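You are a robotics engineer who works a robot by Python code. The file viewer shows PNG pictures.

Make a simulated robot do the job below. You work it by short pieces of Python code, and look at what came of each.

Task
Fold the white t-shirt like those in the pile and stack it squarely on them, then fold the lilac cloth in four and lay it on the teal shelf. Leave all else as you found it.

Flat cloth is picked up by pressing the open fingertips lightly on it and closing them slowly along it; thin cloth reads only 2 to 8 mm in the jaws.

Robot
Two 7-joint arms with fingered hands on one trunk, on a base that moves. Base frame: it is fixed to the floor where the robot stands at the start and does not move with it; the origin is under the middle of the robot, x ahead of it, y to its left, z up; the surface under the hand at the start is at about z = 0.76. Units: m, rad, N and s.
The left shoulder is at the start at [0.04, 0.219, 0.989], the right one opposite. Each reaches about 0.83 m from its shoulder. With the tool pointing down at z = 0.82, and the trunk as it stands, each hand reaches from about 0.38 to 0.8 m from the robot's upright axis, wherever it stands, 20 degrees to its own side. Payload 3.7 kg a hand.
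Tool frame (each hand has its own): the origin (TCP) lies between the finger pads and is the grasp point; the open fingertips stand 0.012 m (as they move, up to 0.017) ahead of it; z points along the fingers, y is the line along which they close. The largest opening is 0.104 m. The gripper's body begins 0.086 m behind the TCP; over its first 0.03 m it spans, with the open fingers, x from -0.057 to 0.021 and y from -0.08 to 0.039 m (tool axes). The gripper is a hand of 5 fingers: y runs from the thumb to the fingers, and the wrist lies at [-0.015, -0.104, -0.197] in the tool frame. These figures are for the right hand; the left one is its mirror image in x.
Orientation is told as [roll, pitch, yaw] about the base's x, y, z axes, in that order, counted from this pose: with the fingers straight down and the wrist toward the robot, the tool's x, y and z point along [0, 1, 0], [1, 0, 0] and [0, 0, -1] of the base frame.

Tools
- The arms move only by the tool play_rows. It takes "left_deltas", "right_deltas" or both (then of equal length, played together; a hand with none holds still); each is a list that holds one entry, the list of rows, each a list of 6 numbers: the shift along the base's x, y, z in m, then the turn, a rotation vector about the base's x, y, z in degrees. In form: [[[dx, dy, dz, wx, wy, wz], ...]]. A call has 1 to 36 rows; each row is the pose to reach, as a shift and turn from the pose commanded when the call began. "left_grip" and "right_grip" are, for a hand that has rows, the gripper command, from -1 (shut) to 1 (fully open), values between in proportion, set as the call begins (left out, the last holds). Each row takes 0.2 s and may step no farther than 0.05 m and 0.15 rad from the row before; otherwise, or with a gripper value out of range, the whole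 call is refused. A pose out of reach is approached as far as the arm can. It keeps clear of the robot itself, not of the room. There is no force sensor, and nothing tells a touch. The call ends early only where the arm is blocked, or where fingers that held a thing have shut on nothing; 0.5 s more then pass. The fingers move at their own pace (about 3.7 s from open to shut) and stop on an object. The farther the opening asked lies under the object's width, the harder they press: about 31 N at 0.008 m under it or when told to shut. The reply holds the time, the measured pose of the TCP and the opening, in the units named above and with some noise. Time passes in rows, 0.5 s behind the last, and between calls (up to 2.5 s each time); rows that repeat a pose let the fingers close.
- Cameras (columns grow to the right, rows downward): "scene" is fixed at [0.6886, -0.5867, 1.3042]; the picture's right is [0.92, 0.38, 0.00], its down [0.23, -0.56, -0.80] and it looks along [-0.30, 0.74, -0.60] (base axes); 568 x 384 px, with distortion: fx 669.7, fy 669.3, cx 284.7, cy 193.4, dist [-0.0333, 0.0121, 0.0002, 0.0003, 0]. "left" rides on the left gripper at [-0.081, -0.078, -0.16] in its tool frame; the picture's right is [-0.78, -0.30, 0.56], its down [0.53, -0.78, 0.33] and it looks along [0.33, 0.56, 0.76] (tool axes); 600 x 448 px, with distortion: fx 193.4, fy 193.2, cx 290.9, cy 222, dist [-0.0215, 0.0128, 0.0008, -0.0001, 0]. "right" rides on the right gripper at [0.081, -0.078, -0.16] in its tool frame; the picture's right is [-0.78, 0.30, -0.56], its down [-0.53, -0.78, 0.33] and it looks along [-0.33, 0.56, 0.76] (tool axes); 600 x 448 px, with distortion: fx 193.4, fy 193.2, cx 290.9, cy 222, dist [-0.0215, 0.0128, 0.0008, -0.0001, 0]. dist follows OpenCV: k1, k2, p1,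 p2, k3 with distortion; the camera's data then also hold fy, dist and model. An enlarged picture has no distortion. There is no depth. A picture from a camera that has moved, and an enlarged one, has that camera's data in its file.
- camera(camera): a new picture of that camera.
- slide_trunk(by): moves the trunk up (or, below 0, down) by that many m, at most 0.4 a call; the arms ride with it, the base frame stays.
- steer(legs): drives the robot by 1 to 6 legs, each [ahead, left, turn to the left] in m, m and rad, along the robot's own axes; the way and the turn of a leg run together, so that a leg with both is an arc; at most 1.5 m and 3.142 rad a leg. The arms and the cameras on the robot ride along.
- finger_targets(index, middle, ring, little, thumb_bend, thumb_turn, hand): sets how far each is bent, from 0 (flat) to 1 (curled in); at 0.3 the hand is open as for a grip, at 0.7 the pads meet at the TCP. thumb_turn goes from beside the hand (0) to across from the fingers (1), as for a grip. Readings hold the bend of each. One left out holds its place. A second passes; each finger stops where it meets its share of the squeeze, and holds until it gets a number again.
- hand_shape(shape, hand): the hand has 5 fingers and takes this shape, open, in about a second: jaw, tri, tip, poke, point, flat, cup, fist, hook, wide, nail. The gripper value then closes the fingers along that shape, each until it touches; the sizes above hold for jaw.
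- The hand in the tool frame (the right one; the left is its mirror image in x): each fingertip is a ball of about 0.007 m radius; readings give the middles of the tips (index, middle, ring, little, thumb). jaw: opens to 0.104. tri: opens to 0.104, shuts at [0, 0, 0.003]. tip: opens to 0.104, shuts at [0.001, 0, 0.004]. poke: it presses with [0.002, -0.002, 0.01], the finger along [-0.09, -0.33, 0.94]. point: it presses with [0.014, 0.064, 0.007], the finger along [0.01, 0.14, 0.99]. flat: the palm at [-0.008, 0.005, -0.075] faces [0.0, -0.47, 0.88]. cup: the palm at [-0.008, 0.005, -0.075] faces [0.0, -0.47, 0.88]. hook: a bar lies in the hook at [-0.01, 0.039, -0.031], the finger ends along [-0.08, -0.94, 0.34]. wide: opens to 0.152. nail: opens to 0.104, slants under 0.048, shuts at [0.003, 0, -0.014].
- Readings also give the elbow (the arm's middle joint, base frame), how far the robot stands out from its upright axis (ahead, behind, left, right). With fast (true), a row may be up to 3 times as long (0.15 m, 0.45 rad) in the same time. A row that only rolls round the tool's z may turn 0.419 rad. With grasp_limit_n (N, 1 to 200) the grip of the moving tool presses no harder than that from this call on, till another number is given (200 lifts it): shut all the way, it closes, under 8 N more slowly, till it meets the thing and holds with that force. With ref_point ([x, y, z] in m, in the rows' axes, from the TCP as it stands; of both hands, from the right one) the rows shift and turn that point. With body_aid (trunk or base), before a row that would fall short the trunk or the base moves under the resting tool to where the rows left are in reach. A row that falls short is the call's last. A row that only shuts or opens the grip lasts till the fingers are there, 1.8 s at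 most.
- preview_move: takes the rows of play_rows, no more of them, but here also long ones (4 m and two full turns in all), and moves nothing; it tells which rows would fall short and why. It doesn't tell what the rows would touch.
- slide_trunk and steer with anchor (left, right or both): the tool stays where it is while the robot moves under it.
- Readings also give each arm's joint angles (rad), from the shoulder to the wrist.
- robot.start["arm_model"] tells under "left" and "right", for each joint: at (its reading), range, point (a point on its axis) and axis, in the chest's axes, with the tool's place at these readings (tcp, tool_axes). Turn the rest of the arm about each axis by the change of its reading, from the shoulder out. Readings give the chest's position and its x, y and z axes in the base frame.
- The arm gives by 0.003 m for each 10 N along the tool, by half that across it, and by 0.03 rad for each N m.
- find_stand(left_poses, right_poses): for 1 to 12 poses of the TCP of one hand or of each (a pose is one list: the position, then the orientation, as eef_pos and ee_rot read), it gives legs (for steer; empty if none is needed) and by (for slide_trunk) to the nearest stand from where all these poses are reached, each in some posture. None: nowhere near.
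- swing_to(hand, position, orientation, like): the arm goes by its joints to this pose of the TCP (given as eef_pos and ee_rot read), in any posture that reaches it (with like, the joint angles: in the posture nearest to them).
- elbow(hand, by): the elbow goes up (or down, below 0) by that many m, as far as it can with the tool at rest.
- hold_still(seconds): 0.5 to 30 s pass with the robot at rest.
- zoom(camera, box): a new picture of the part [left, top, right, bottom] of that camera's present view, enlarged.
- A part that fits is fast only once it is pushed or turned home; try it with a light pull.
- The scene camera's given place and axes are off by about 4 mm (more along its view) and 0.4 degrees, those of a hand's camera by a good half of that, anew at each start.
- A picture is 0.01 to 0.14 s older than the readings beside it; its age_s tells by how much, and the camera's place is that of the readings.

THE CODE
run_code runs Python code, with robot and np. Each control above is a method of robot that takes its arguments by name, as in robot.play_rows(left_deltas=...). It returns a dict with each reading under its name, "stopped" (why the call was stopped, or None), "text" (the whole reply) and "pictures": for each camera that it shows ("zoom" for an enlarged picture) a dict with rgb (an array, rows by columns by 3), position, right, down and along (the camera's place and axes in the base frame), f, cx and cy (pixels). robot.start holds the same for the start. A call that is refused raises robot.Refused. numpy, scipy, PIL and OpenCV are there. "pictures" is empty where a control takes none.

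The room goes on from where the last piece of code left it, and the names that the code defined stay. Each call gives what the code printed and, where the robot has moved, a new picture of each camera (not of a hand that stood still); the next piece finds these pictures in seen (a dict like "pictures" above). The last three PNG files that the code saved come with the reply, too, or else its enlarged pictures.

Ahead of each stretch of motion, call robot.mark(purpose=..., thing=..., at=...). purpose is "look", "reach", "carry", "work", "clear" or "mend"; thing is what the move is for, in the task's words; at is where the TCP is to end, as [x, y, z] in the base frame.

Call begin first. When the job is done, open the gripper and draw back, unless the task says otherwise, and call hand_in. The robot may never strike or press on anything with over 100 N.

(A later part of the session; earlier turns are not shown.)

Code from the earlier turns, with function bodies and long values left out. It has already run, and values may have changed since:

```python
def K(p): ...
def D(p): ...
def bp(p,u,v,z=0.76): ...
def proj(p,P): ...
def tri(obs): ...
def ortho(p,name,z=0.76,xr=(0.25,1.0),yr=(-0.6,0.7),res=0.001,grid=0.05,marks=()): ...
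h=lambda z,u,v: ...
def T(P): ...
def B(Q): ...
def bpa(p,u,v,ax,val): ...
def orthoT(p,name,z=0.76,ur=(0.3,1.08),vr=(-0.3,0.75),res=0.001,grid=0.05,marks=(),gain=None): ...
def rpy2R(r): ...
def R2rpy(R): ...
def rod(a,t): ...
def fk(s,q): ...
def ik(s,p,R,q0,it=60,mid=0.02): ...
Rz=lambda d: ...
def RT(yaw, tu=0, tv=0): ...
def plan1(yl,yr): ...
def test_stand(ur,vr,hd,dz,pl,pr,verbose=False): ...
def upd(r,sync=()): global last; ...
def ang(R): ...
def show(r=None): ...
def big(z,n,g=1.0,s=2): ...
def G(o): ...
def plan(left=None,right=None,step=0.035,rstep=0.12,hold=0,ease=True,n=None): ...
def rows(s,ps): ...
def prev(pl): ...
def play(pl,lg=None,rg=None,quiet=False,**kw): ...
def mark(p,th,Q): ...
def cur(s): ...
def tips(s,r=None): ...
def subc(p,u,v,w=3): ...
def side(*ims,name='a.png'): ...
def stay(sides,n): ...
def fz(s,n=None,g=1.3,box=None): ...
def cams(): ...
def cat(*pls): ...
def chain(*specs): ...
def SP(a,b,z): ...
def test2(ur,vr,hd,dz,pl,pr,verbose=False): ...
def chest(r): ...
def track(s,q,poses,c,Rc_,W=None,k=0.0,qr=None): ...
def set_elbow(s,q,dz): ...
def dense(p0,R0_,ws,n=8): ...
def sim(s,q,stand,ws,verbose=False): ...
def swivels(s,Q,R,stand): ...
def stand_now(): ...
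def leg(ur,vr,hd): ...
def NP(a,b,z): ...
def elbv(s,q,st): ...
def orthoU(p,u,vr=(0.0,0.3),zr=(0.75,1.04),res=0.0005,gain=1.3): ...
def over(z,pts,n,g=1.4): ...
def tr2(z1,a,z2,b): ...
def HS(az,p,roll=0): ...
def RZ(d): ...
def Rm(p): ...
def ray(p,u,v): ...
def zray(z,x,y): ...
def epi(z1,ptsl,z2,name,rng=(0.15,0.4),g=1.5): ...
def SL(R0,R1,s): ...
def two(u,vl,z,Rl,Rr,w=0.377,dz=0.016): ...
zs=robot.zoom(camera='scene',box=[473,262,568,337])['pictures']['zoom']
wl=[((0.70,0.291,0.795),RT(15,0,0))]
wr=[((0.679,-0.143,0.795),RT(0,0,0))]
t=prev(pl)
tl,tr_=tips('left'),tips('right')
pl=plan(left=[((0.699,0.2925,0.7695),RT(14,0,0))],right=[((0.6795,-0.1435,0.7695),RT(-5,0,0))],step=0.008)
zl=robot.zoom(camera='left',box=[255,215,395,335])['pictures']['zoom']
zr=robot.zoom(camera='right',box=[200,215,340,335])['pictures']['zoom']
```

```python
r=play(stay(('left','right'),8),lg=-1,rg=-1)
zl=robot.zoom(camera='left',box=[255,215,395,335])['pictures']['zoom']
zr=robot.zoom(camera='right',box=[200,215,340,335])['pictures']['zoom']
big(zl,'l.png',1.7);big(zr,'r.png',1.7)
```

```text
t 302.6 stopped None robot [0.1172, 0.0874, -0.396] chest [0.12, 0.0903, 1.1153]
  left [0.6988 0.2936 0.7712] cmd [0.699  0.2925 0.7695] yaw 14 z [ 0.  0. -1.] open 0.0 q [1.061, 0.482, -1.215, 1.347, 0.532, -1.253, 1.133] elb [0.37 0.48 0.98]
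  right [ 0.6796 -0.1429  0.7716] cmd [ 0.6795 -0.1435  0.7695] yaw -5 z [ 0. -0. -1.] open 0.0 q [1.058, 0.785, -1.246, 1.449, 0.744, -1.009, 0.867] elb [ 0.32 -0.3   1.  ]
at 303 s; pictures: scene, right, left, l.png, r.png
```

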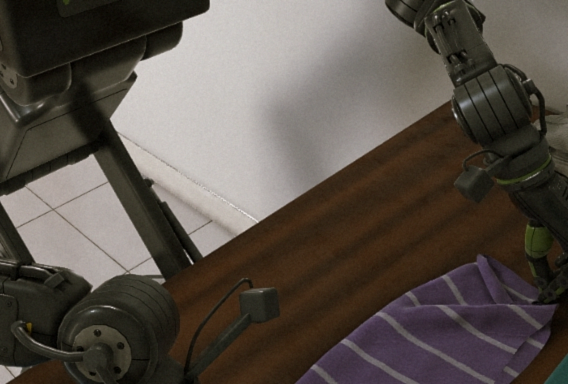

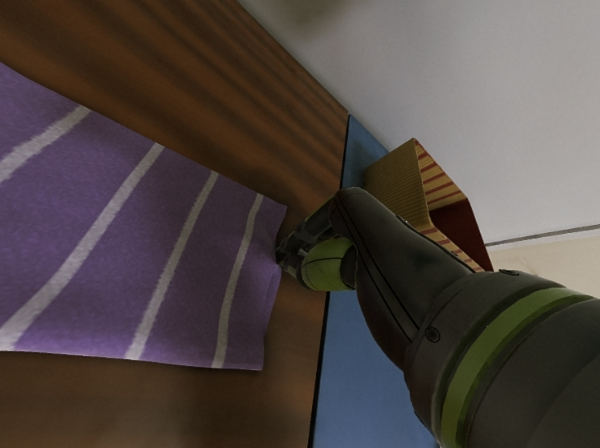

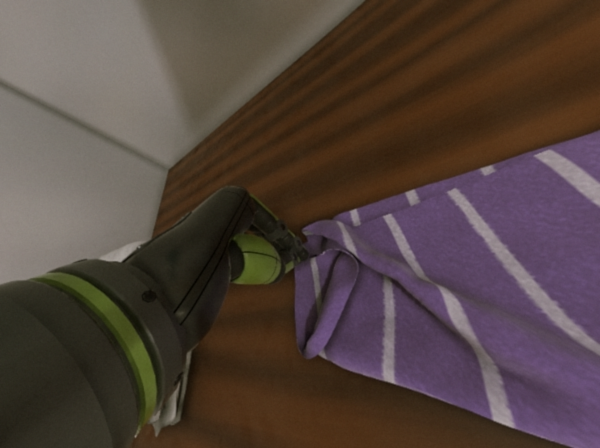

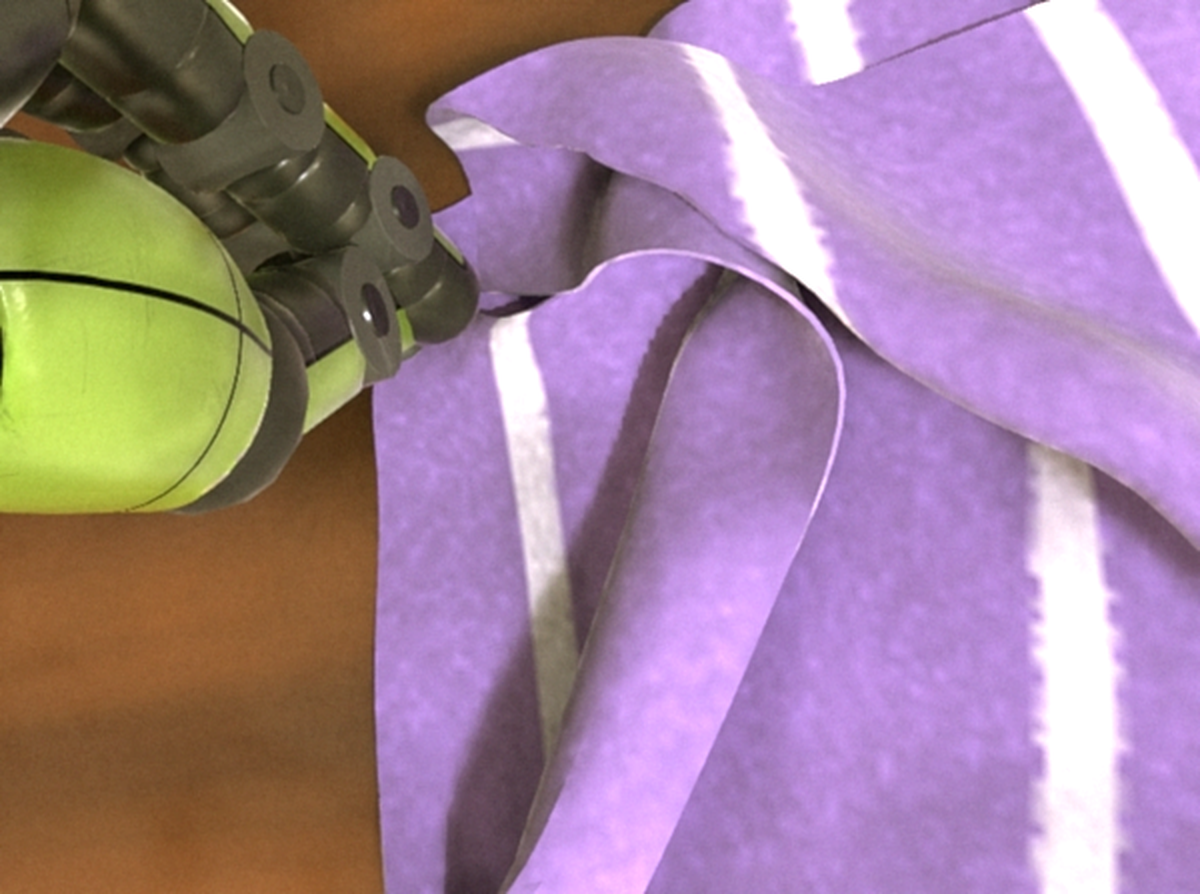

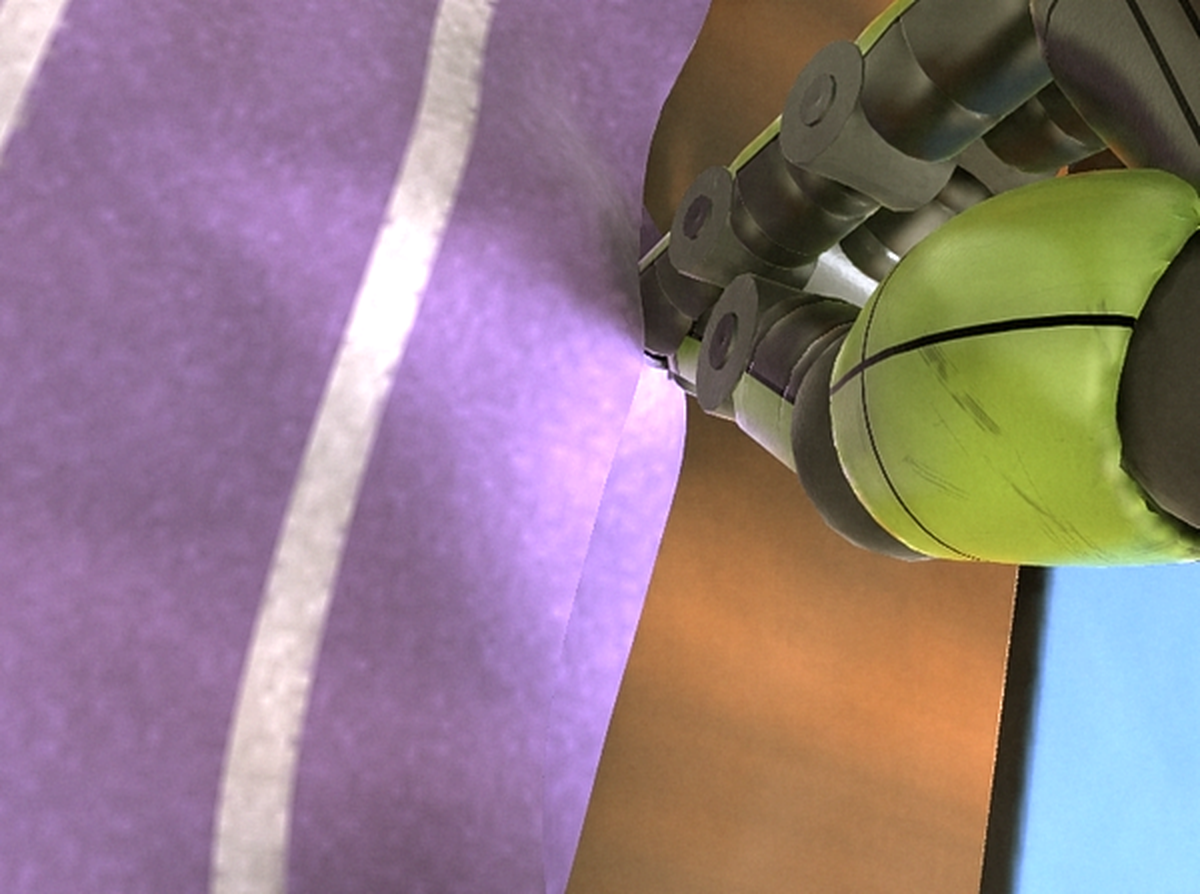

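```python
mark('mend','lilac cloth',(0.675,0.288,0.85))
pl=plan(left=[((0.697,0.291,0.795),RT(10,2,0)),((0.672,0.288,0.85),RT(5,6,0))],right=[((0.682,-0.141,0.795),RT(-4,2,0)),((0.668,-0.14,0.85),RT(-2,6,0))],step=0.014)
r=play(pl)
```

```text
t 305.4 stopped None robot [0.1172, 0.0874, -0.396] chest [0.1207, 0.0899, 1.116]
  left [0.6721 0.2884 0.8495] cmd [0.672 0.288 0.85 ] yaw 5 z [ 0.1   0.   -0.99] open 0.0 q [1.112, 0.634, -1.183, 1.672, 0.567, -1.312, 1.082] elb [0.36 0.52 1.  ]
  right [ 0.6686 -0.1398  0.8505] cmd [ 0.668 -0.14   0.85 ] yaw -2 z [ 0.1  -0.   -0.99] open 0.0 q [1.131, 0.902, -1.21, 1.677, 0.749, -1.077, 0.885] elb [ 0.31 -0.33  1.03]
at 305 s; pictures: scene, right, left
```

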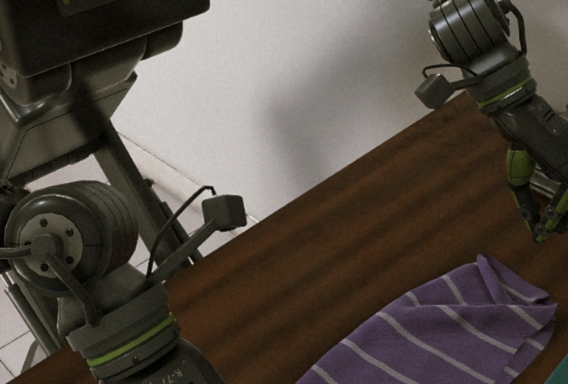

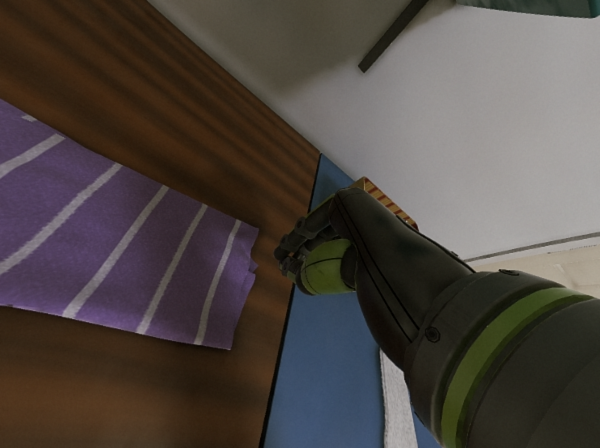

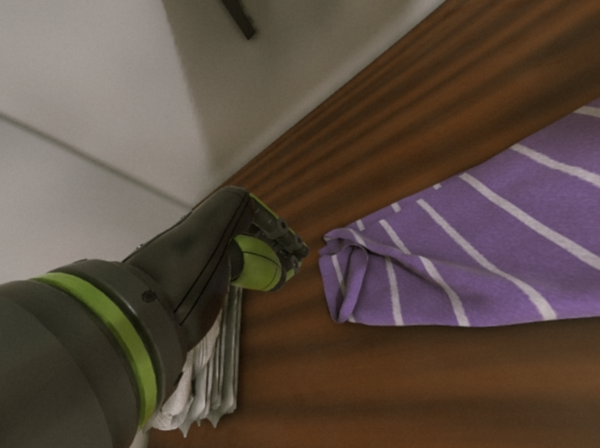

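```python
zl=robot.zoom(camera='left',box=[290,210,400,300])['pictures']['zoom']
zr=robot.zoom(camera='right',box=[190,205,300,300])['pictures']['zoom']
zs=robot.zoom(camera='scene',box=[473,255,568,337])['pictures']['zoom']
big(zl,'l.png',1.7);big(zr,'r.png',1.7);big(zs,'s.png',1.7)
```

```text
at 305 s; pictures: l.png, r.png, s.png
```

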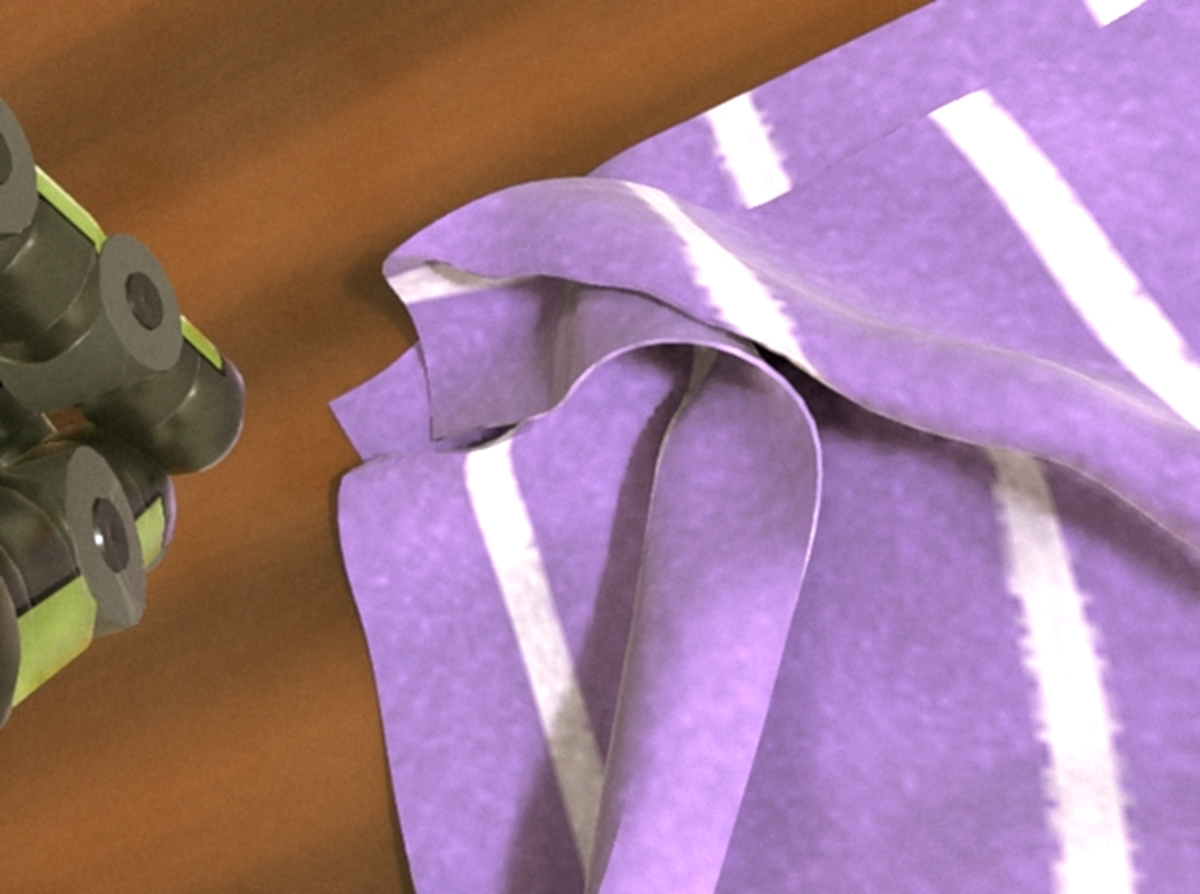

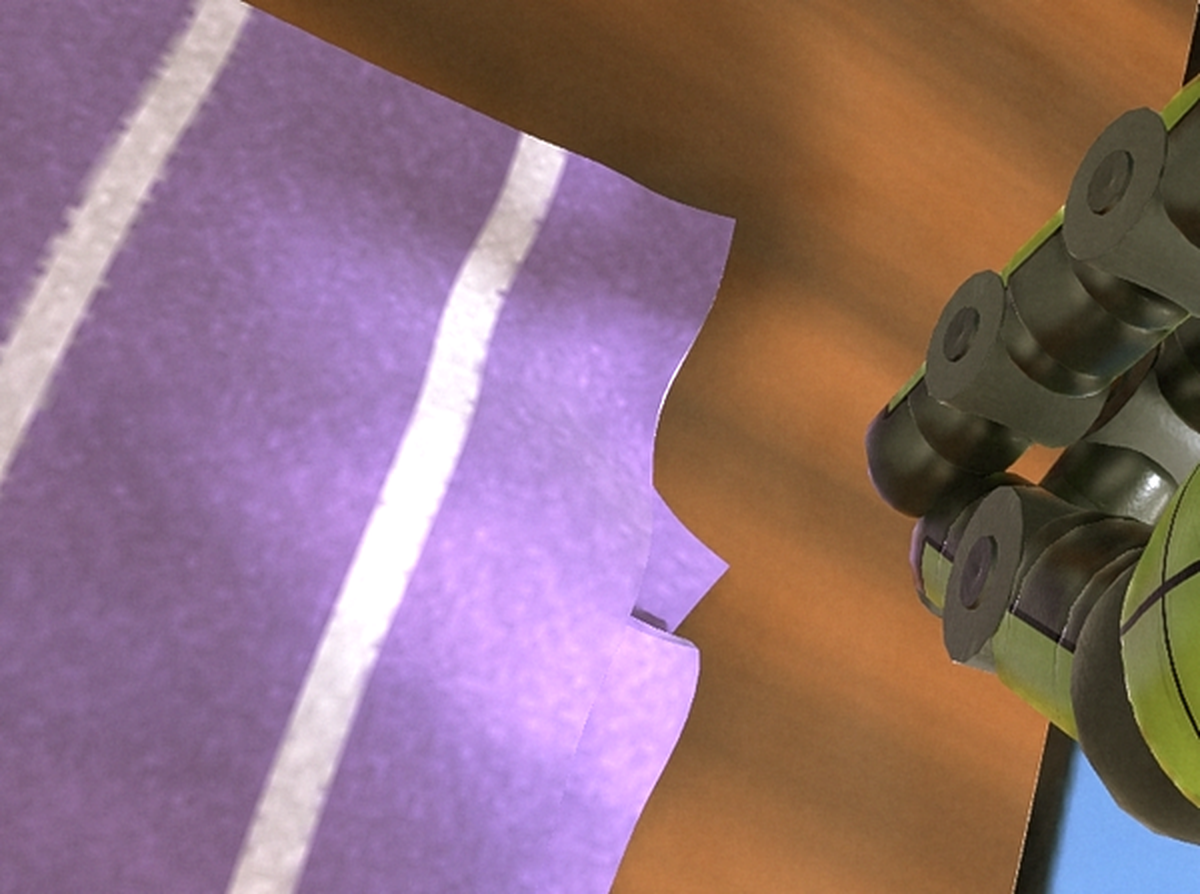

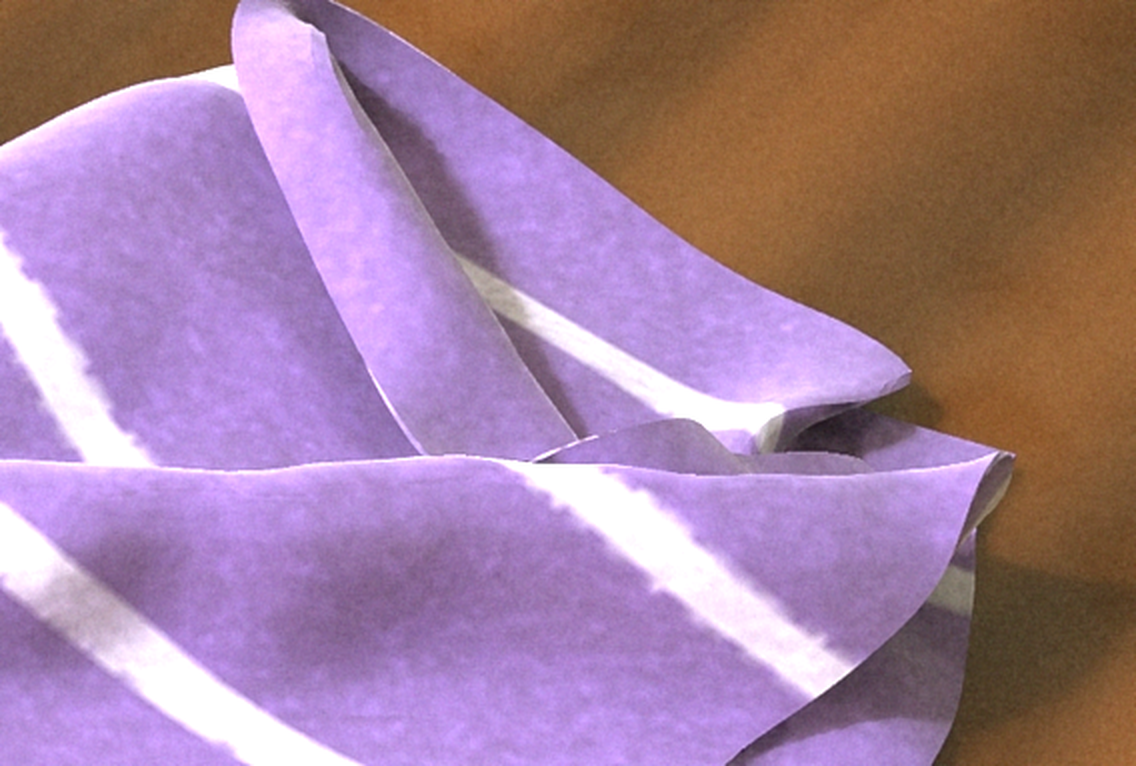

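```python
c=cams()
kwc=dict(z=0.7615,ur=(0.53,0.77),vr=(-0.2,0.35),res=0.0005,grid=0.025)
a=orthoT(c['left'],'o1.png',gain=1.6,**kwc)
b=orthoT(c['right'],'o2.png',gain=1.6,**kwc)
b=orthoT(zr,'o3.png',z=0.7615,ur=(0.65,0.76),vr=(-0.17,-0.06),res=0.00015,grid=0.01,gain=1.6)
```

```text
at 305 s; pictures: o1.png, o2.png, o3.png
```

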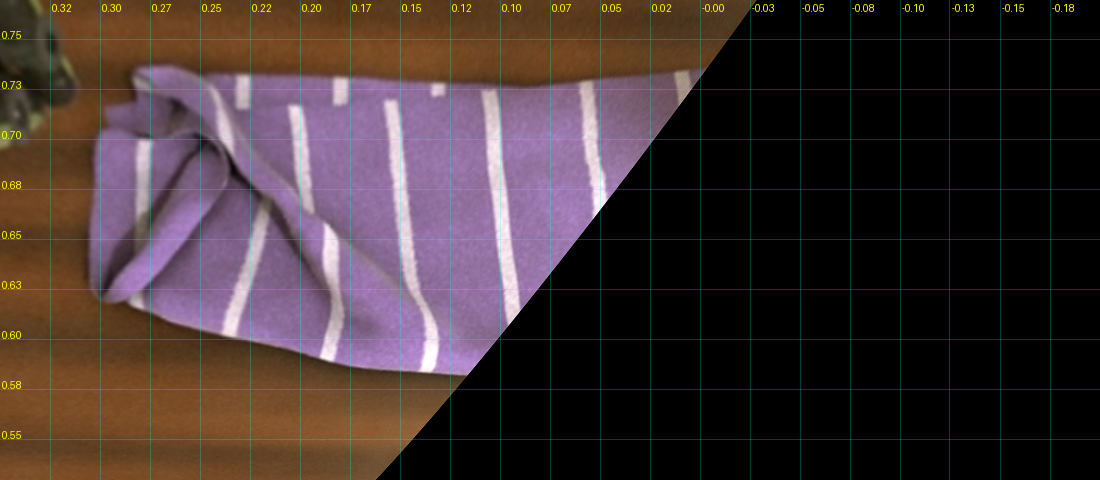

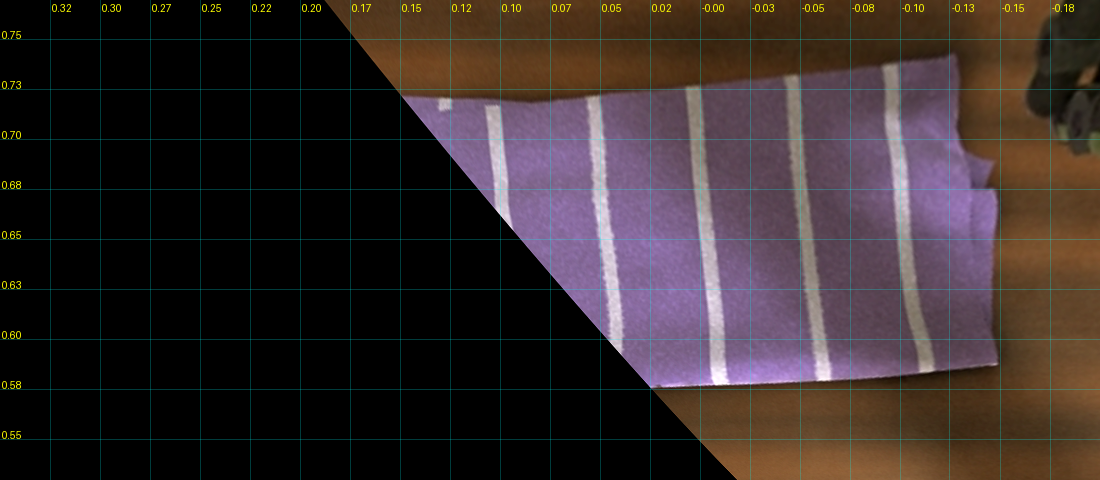

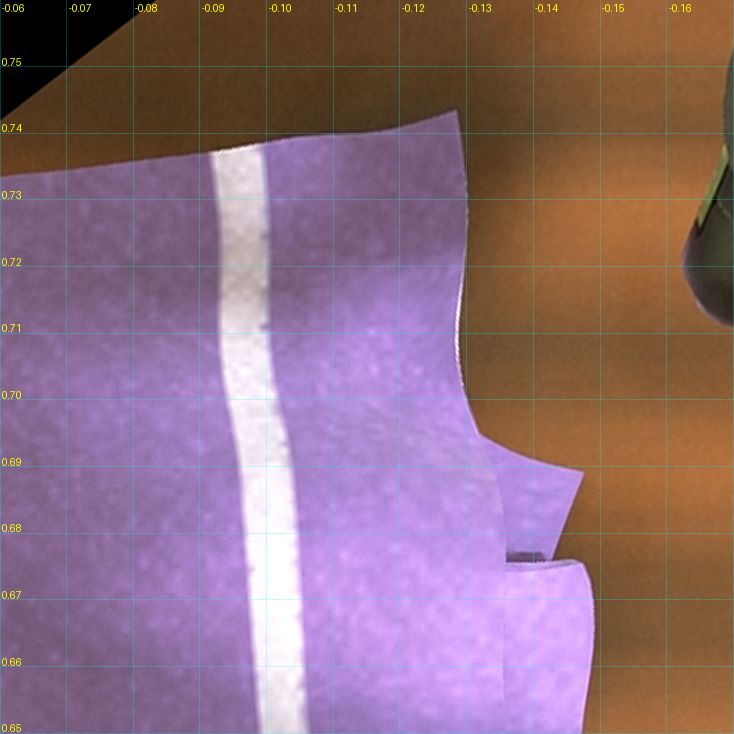

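```python
wl=[((0.668,0.295,0.80),RT(5,0,0)),((0.668,0.295,0.7705),RT(5,0,0))]
wr=[((0.748,-0.116,0.80),RT(0,12,0)),((0.748,-0.116,0.7728),RT(0,12,0))]
pl=plan(left=wl,right=wr,step=0.016)
t=prev(pl); print(t[:60])
mark('mend','lilac cloth',(0.725,-0.145,0.773))
r=play(pl,rg=G(0.02))
print(tips('left'),tips('right'))
zr=robot.zoom(camera='right',box=[180,215,340,345])['pictures']['zoom']; big(zr,'r.png',1.7)
```

```text
PREVIEW 9 rows: every row is in reach
left fingertips at the last pose, as now bent (base frame): [[0.73, 0.014, 0.766], [0.738, 0.034, 0.765], [0.742, 0.048, 0.769], [0.748, 0.061, 0.782], [0.728, 0.026, 0.769]]
right fingertips at the last pose, as now bent (base frame): [[0.657, -0.384, 0.77], [0.649, -0.402, 0.77], [0.643, -0.417, 0.773], [0.637, -0.43, 0.786], [0.647, -0.39, 0.772]]
every row is in reach
left fingertips at the last pose, as n
t 307.7 stopped None robot [0.1172, 0.0874, -0.396] chest [0.1202, 0.0903, 1.1158]
  left [0.6675 0.296  0.772 ] cmd [0.668  0.295  0.7705] yaw 5 z [ 0.  0. -1.] open 0.0 q [1.026, 0.599, -1.23, 1.524, 0.574, -1.197, 1.051] elb [0.35 0.51 0.98]
  right [ 0.7478 -0.1155  0.7756] cmd [ 0.748  -0.116   0.7728] yaw 0 z [ 0.21  0.   -0.98] open 0.021 q [1.061, 0.653, -1.253, 1.253, 0.576, -0.764, 0.86] elb [ 0.35 -0.27  0.99]
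[[0.6701 0.2896 0.7678]
 [0.6701 0.307  0.7678]
 [0.6674 0.3242 0.7712]
 [0.6675 0.3392 0.7838]
 [0.665  0.2979 0.7715]] [[ 0.765  -0.1091  0.7756]
 [ 0.7648 -0.1269  0.7749]
 [ 0.7662 -0.1439  0.7789]
 [ 0.7645 -0.1581  0.7917]
 [ 0.7308 -0.1155  0.7691]]
at 308 s; pictures: scene, right, left, r.png
```

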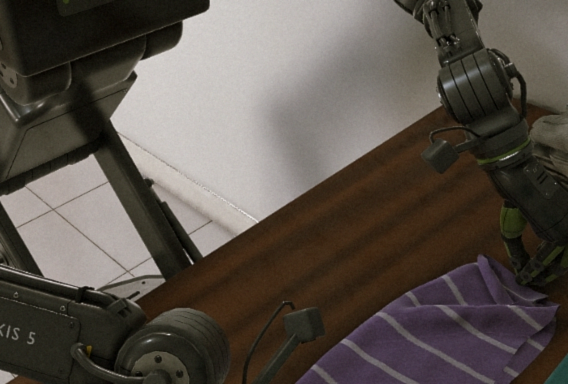

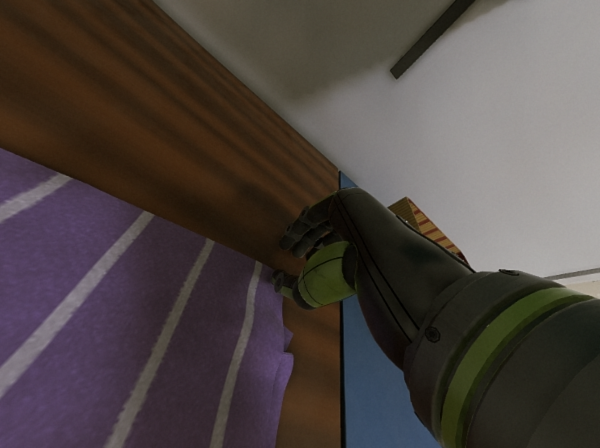

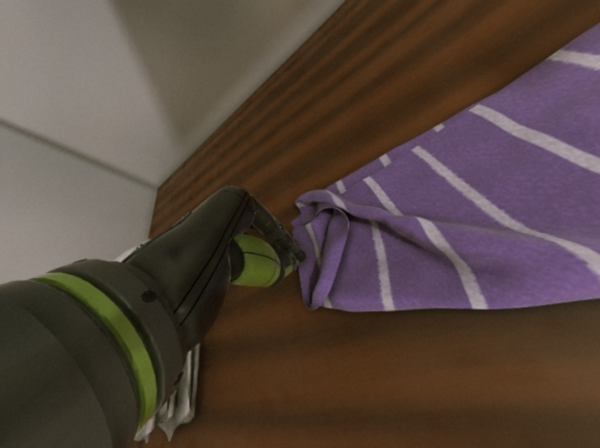

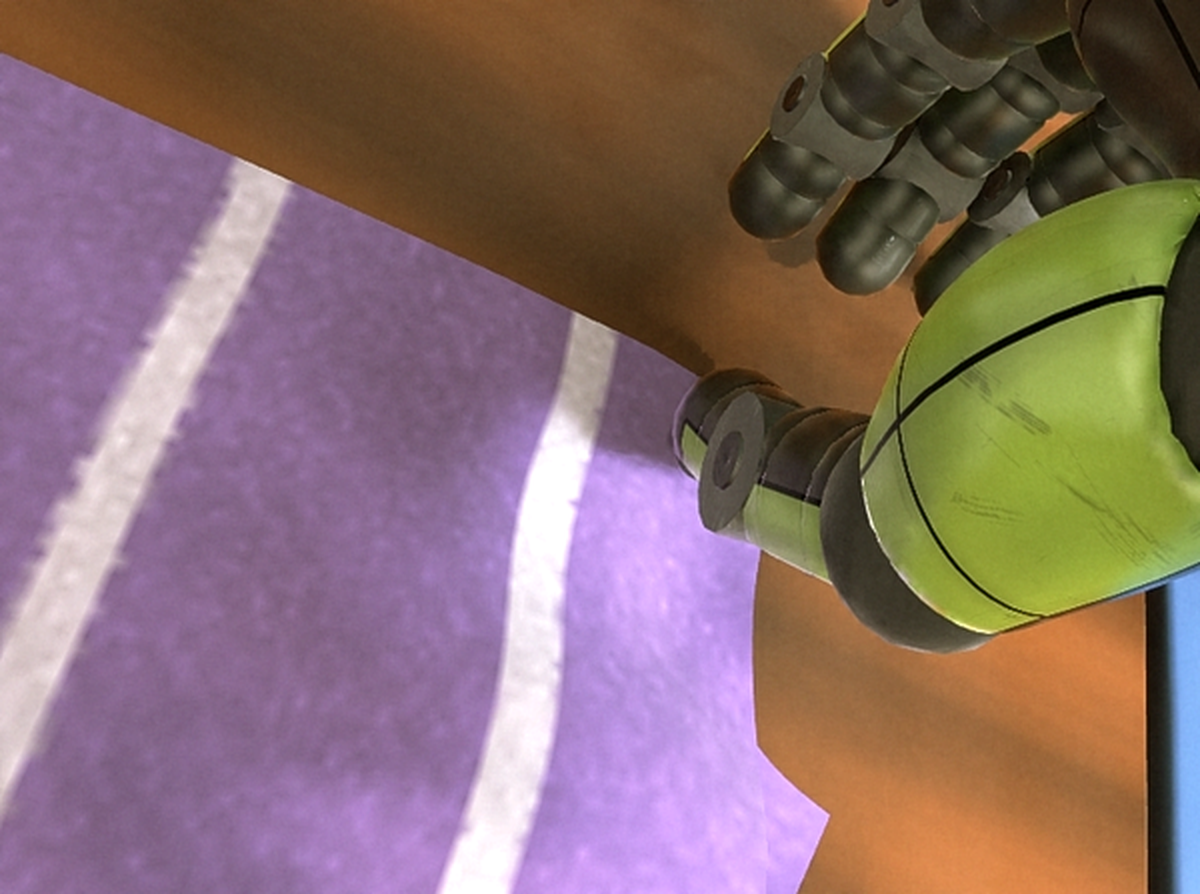

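```python
pl=plan(right=[((0.741,-0.132,0.7742),None),((0.727,-0.146,0.7742),None)],step=0.007)
r=play(pl)
c=cams()
a=orthoT(c['left'],'o1.png',gain=1.6,**kwc)
b=orthoT(c['right'],'o2.png',gain=1.6,**kwc)
zs=robot.zoom(camera='scene',box=[280,200,568,384])['pictures']['zoom']; big(zs,'s.png',1.6)
```

```text
t 310.0 stopped None robot [0.1172, 0.0874, -0.396] chest [0.1203, 0.0901, 1.1157]
  left [0.6682 0.296  0.7725] cmd [0.668  0.295  0.7705] yaw 5 z [ 0.  0. -1.] open 0.0 q [1.028, 0.599, -1.23, 1.524, 0.574, -1.197, 1.049] elb [0.35 0.51 0.98]
  right [ 0.7269 -0.1452  0.776 ] cmd [ 0.727  -0.146   0.7742] yaw 0 z [ 0.21  0.   -0.98] open 0.0206 q [1.026, 0.759, -1.237, 1.351, 0.59, -0.752, 0.855] elb [ 0.33 -0.3   1.  ]
at 310 s; pictures: scene, right, o1.png, o2.png, s.png
```

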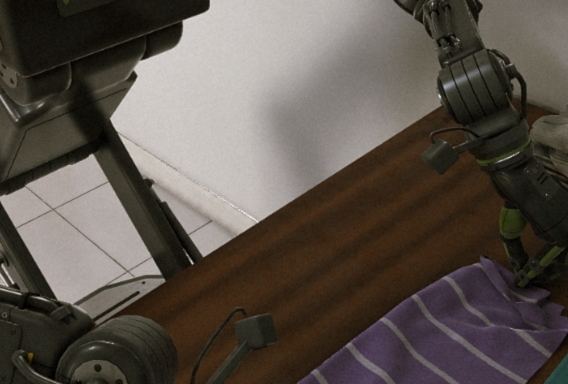

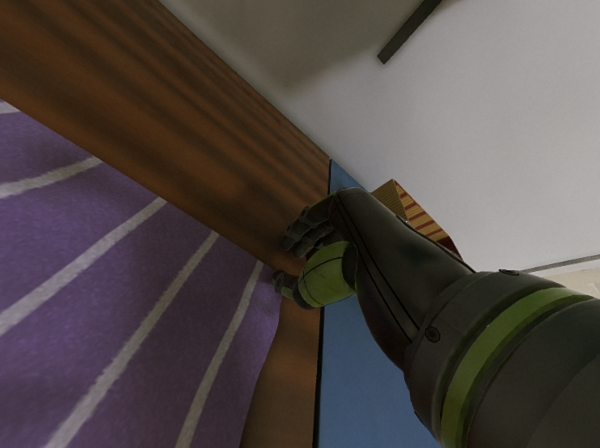

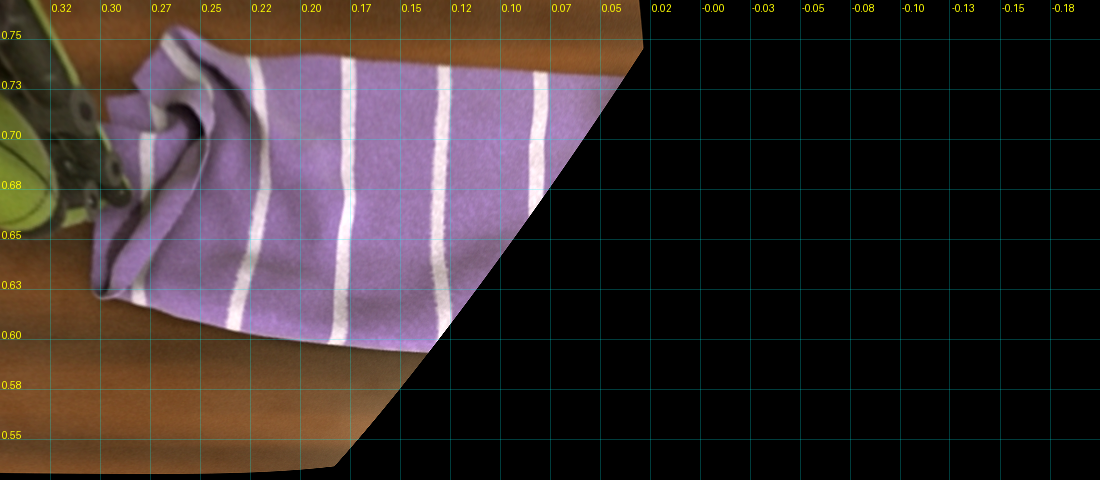

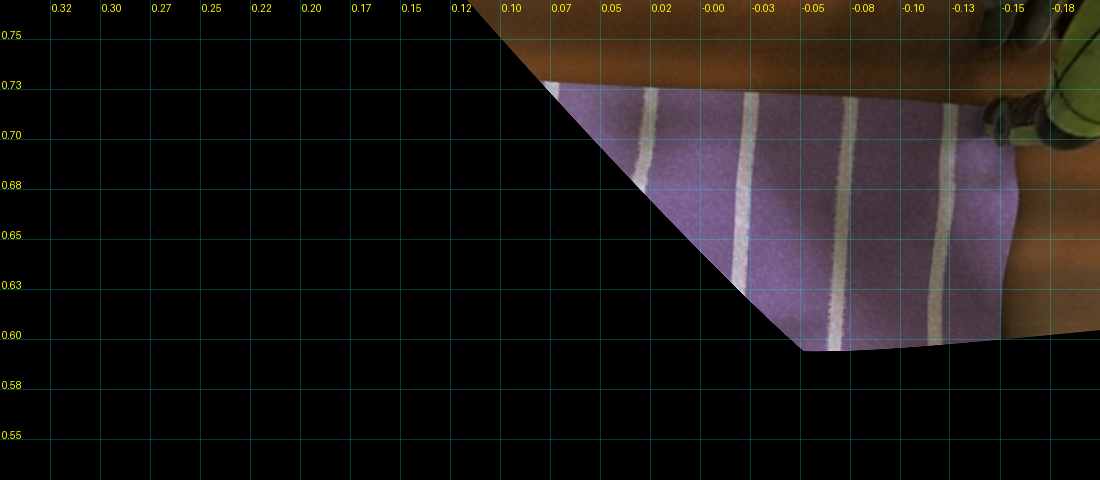

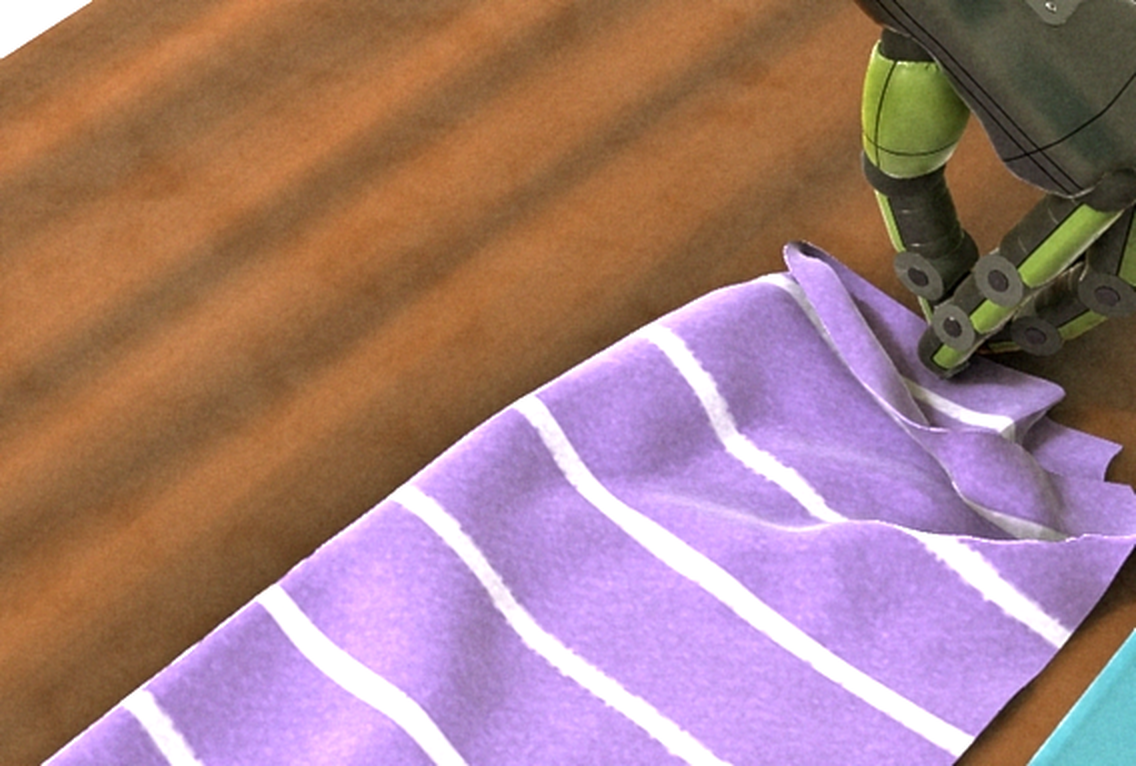

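```python
stD=(0.175,0.125,-0.59,1.115)
ql=last['left_joint angles']; qr=last['right_joint angles']
for yl,yr in [(-90,90),(-80,80)]:
  for name,vs in (('right',(0.081,0.17,0.08,-0.05)),('left',(0.081,-0.03,0.06,0.19))):
    L=[((0.76,0.29,0.83),RT(0,0,0)),((0.612,0.10,0.85),RT(yl,0,0)),((0.612,vs[0],0.77),RT(yl,0,0)),((0.612,vs[1],1.01),RT(yl,8,0)),((0.612,vs[2],0.90),RT(yl,4,0)),((0.612,vs[3],0.785),RT(yl,0,0))]
    R_=[((0.80,-0.14,0.83),RT(0,12,0)),((0.712,0.06,0.85),RT(yr,0,0)),((0.712,vs[0],0.77),RT(yr,0,0)),((0.712,vs[1],1.01),RT(yr,8,0)),((0.712,vs[2],0.90),RT(yr,4,0)),((0.712,vs[3],0.785),RT(yr,0,0))]
    print(yl,name,sim('left',ql,stD,L,verbose=(yl==-90))[1],sim('right',qr,stD,R_,verbose=(yl==-90))[1])
```

```text
[ 1.11  0.65 -1.19  1.62  0.7  -1.27  0.94] [0.46 0.52 1.01] [0.66 0.3  1.03] 0.0
   [ 1.2   0.45 -1.3   1.67  1.52 -1.11 -0.46] [0.49 0.46 1.01] [0.63 0.2  1.05] 0.0
   [ 1.08  0.38 -1.37  1.55  1.43 -0.99 -0.54] [0.49 0.44 0.98] [0.63 0.19 0.97] 0.0
   [ 1.46  0.64 -1.12  1.85  1.71 -1.32 -0.41] [0.48 0.52 1.09] [0.6  0.27 1.21] 0.0
   [ 1.3   0.41 -1.28  1.72  1.5  -1.15 -0.35] [0.51 0.45 1.04] [0.61 0.18 1.1 ] 0.0
   [ 1.15  0.   -1.41  1.24  1.38 -0.98 -0.44] [0.51 0.32 0.99] [0.63 0.05 0.98] 0.0
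   [ 1.08  0.83 -1.22  1.55  0.63 -0.91  0.88] [ 0.41 -0.32  1.02] [ 0.66 -0.15  1.  ] 0.0
   [ 1.31  0.47 -1.34  1.22  1.82 -1.19 -0.95] [ 0.49 -0.22  1.04] [ 0.73 -0.04  1.05] 0.0
   [ 1.19  0.38 -1.37  1.1   1.78 -1.08 -1.05] [ 0.49 -0.2   1.01] [ 0.73 -0.02  0.97] 0.0
   [ 1.6   0.25 -1.3   1.23  1.77 -1.24 -0.66] [ 0.52 -0.16  1.13] [0.7  0.07 1.21] 0.0
   [ 1.39  0.47 -1.33  1.32  1.79 -1.18 -0.84] [ 0.5  -0.22  1.07] [ 0.71 -0.02  1.1 ] 0.0
   [ 1.18  0.63 -1.31  1.13  1.89 -1.21 -1.25] [ 0.46 -0.27  1.02] [ 0.73 -0.15  0.98] 0.0
-90 right l: err 0.000 mg 0.40(j2) elb vmax 0.53 zmin 0.98 r: err 0.000 mg 0.65(j2) elb vmax -0.16 zmin 1.00
   [ 1.11  0.65 -1.19  1.62  0.7  -1.27  0.94] [0.46 0.52 1.01] [0.66 0.3  1.03] 0.0
   [ 1.2   0.45 -1.3   1.67  1.52 -1.11 -0.46] [0.49 0.46 1.01] [0.63 0.2  1.05] 0.0
   [ 1.08  0.38 -1.37  1.55  1.43 -0.99 -0.54] [0.49 0.44 0.98] [0.63 0.19 0.97] 0.0
   [ 1.53  0.07 -1.22  1.48  1.49 -1.26 -0.21] [0.53 0.34 1.11] [0.6  0.07 1.21] 0.0
   [ 1.29  0.35 -1.27  1.68  1.46 -1.16 -0.33] [0.51 0.43 1.04] [0.61 0.16 1.1 ] 0.0
   [ 1.05  0.67 -1.28  1.69  1.57 -1.05 -0.71] [0.45 0.53 0.99] [0.63 0.29 0.98] 0.0
   [ 1.08  0.83 -1.22  1.55  0.63 -0.91  0.88] [ 0.41 -0.32  1.02] [ 0.66 -0.15  1.  ] 0.0
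   [ 1.31  0.47 -1.34  1.22  1.82 -1.19 -0.95] [ 0.49 -0.22  1.04] [ 0.73 -0.04  1.05] 0.0
   [ 1.19  0.38 -1.37  1.1   1.78 -1.08 -1.05] [ 0.49 -0.2   1.01] [ 0.73 -0.02  0.97] 0.0
   [ 1.54  0.7  -1.22  1.37  1.92 -1.39 -0.94] [ 0.46 -0.29  1.12] [ 0.7  -0.13  1.21] 0.0
   [ 1.38  0.51 -1.32  1.33  1.81 -1.19 -0.87] [ 0.49 -0.24  1.07] [ 0.71 -0.04  1.1 ] 0.0
   [ 1.24  0.11 -1.41  0.94  1.74 -1.04 -0.92] [ 0.51 -0.11  1.02] [0.73 0.09 0.98] 0.0
-90 left l: err 0.000 mg 0.47(j2) elb vmax 0.53 zmin 0.98 r: err 0.000 mg 0.51(j2) elb vmax -0.11 zmin 1.00
-80 right l: err 0.000 mg 0.43(j2) elb vmax 0.53 zmin 0.98 r: err 0.000 mg 0.69(j2) elb vmax -0.17 zmin 1.00
-80 left l: err 0.000 mg 0.48(j2) elb vmax 0.53 zmin 0.98 r: err 0.000 mg 0.57(j2) elb vmax -0.13 zmin 1.00
at 310 s; pictures: none, as the robot has not moved
```

```python
wl=[((0.665,0.295,0.815),RT(3,0,0)),((0.59,0.225,0.85),RT(-45,0,0)),((0.512,0.12,0.845),RT(-90,0,0))]
wr=[((0.727,-0.146,0.815),RT(3,11,0)),((0.675,-0.06,0.85),RT(45,6,0)),((0.614,0.04,0.845),RT(90,0,0))]
pl=plan(left=wl,right=wr,step=0.03,rstep=0.14)
t=prev(pl); print(t[:60])
mark('reach','lilac cloth',(0.714,0.081,0.77))
if 'every row' in t:
    r=play(pl,lg=G(0.05),rg=G(0.05))
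    r=robot.steer(legs=[leg(0.176,0.125,-0.59)]); upd(r,('left','right')); show(); print(stand_now(), r['stopped'])
c=cams()
a=orthoT(c['left'],'o1.png',gain=1.6,**kwc)
b=orthoT(c['right'],'o2.png',gain=1.6,**kwc)
```

```text
PREVIEW 15 rows: every row is in reach
left fingertips at the last pose, as now bent (base frame): [[0.512, -0.078, 0.842], [0.529, -0.09, 0.84], [0.544, -0.095, 0.844], [0.556, -0.102, 0.857], [0.522, -0.082, 0.845]]
right fingertips at the last pose, as now bent (base frame): [[0.585, -0.176, 0.841], [0.601, -0.182, 0.841], [0.617, -0.188, 0.844], [0.631, -0.193, 0.857], [0.578, -0.211, 0.842]]
every row is in reach
left fingertips at the last pose, as n
t 314.2 stopped None robot [0.1172, 0.0874, -0.396] chest [0.1212, 0.0899, 1.1159]
  left [0.5118 0.1206 0.8451] cmd [0.512 0.12  0.845] yaw -90 z [-0.  0. -1.] open 0.0497 q [1.157, 0.49, -1.251, 1.703, 1.506, -1.143, -0.48] elb [0.38 0.48 1.01]
  right [0.6147 0.0399 0.8457] cmd [0.614 0.04  0.845] yaw 90 z [ 0.  0. -1.] open 0.0497 q [1.264, 0.524, -1.269, 1.255, 1.792, -1.223, -0.97] elb [ 0.39 -0.23  1.04]
t 316.1 stopped None robot [0.2107, 0.0503, -0.385] chest [0.2161, 0.0515, 1.1157]
  left [0.6139 0.1207 0.8452] cmd [0.6139 0.1207 0.8452] yaw -90 z [-0.  0. -1.] open 0.0497 q [1.157, 0.49, -1.251, 1.705, 1.506, -1.143, -0.48] elb [0.49 0.48 1.01]
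  right [0.7168 0.0405 0.8455] cmd [0.7168 0.0405 0.8455] yaw 90 z [ 0.  0. -1.] open 0.0497 q [1.264, 0.525, -1.269, 1.257, 1.792, -1.223, -0.969] elb [ 0.49 -0.23  1.04]
(np.float64(0.17629550208878603), np.float64(0.12587484237631777), np.float64(0.04112488746330771)) None
at 316 s; pictures: scene, right, left, o1.png, o2.png
```

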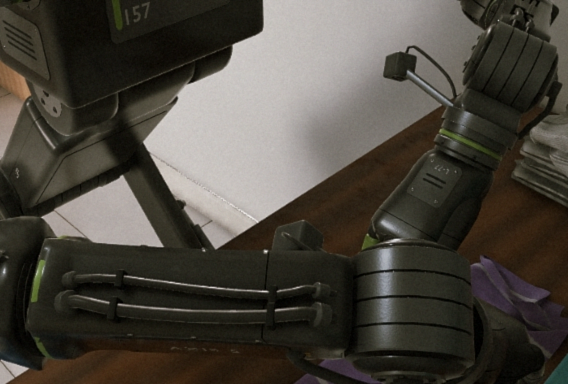

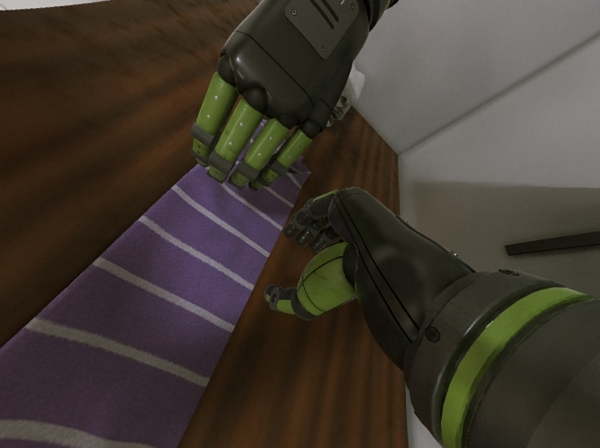

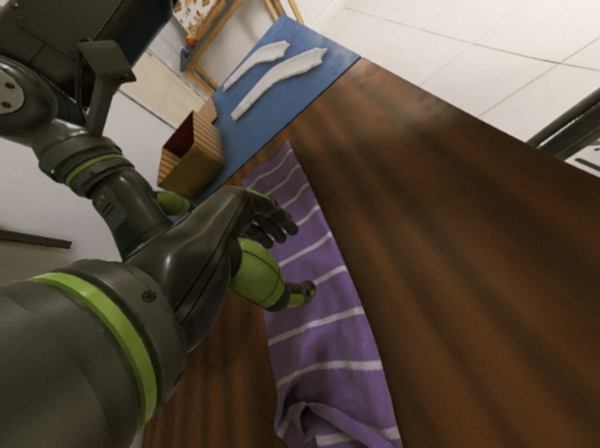

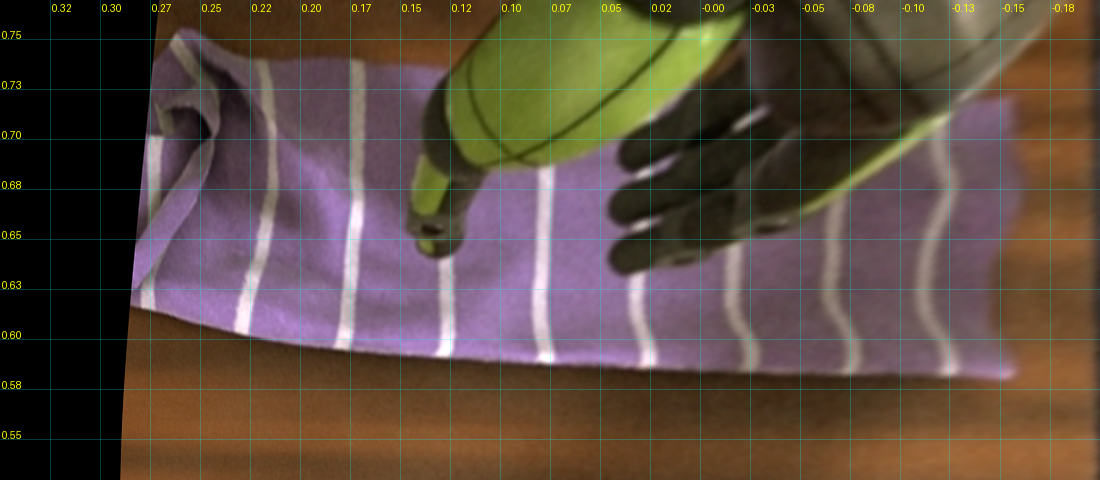

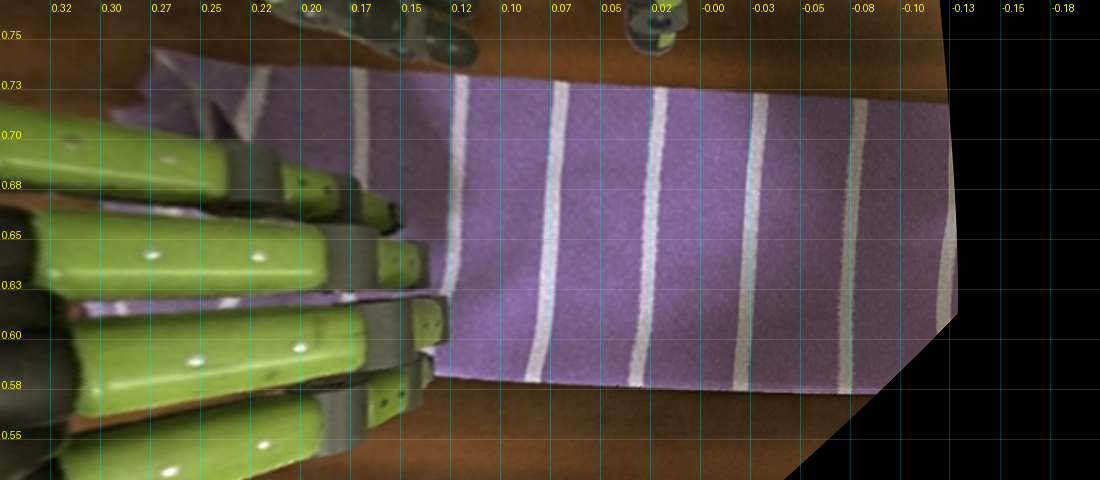

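```python
wl=[((0.608,0.079,0.805),RT(-92,0,0)),((0.608,0.079,0.770),RT(-92,0,0))]
wr=[((0.708,0.072,0.805),RT(87,0,0)),((0.708,0.072,0.770),RT(87,0,0))]
pl=plan(left=wl,right=wr,step=0.014)
t=prev(pl); print(t[:60])
if 'every row' in t: r=play(pl)
print(tips('left'),tips('right'))
```

```text
PREVIEW 8 rows: every row is in reach
left fingertips at the last pose, as now bent (base frame): [[0.575, -0.182, 0.766], [0.59, -0.189, 0.766], [0.605, -0.196, 0.77], [0.619, -0.204, 0.782], [0.607, -0.125, 0.767]]
right fingertips at the last pose, as now bent (base frame): [[0.691, -0.168, 0.766], [0.707, -0.175, 0.766], [0.722, -0.182, 0.769], [0.737, -0.187, 0.782], [0.669, -0.229, 0.767]]
every row is in reach
left fingertips at the last pose, as n
t 318.2 stopped None robot [0.2106, 0.0503, -0.385] chest [0.2151, 0.0519, 1.1159]
  left [0.6077 0.0785 0.7706] cmd [0.608 0.079 0.77 ] yaw -92 z [-0. -0. -1.] open 0.0497 q [1.045, 0.36, -1.323, 1.559, 1.403, -1.035, -0.555] elb [0.48 0.44 0.97]
  right [0.708  0.0729 0.7726] cmd [0.708 0.072 0.77 ] yaw 87 z [ 0.  0. -1.] open 0.05 q [1.136, 0.454, -1.299, 1.227, 1.689, -1.07, -0.939] elb [ 0.48 -0.21  1.  ]
[[0.6006 0.0466 0.7665]
 [0.6171 0.0461 0.7661]
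 [0.6335 0.0463 0.7709]
 [0.6493 0.0434 0.7824]
 [0.6086 0.111  0.7674]] [[0.7036 0.1046 0.7689]
 [0.7209 0.1028 0.7703]
 [0.738  0.104  0.7719]
 [0.7534 0.1042 0.7847]
 [0.7054 0.0399 0.7694]]
at 318 s; pictures: scene, right, left
```

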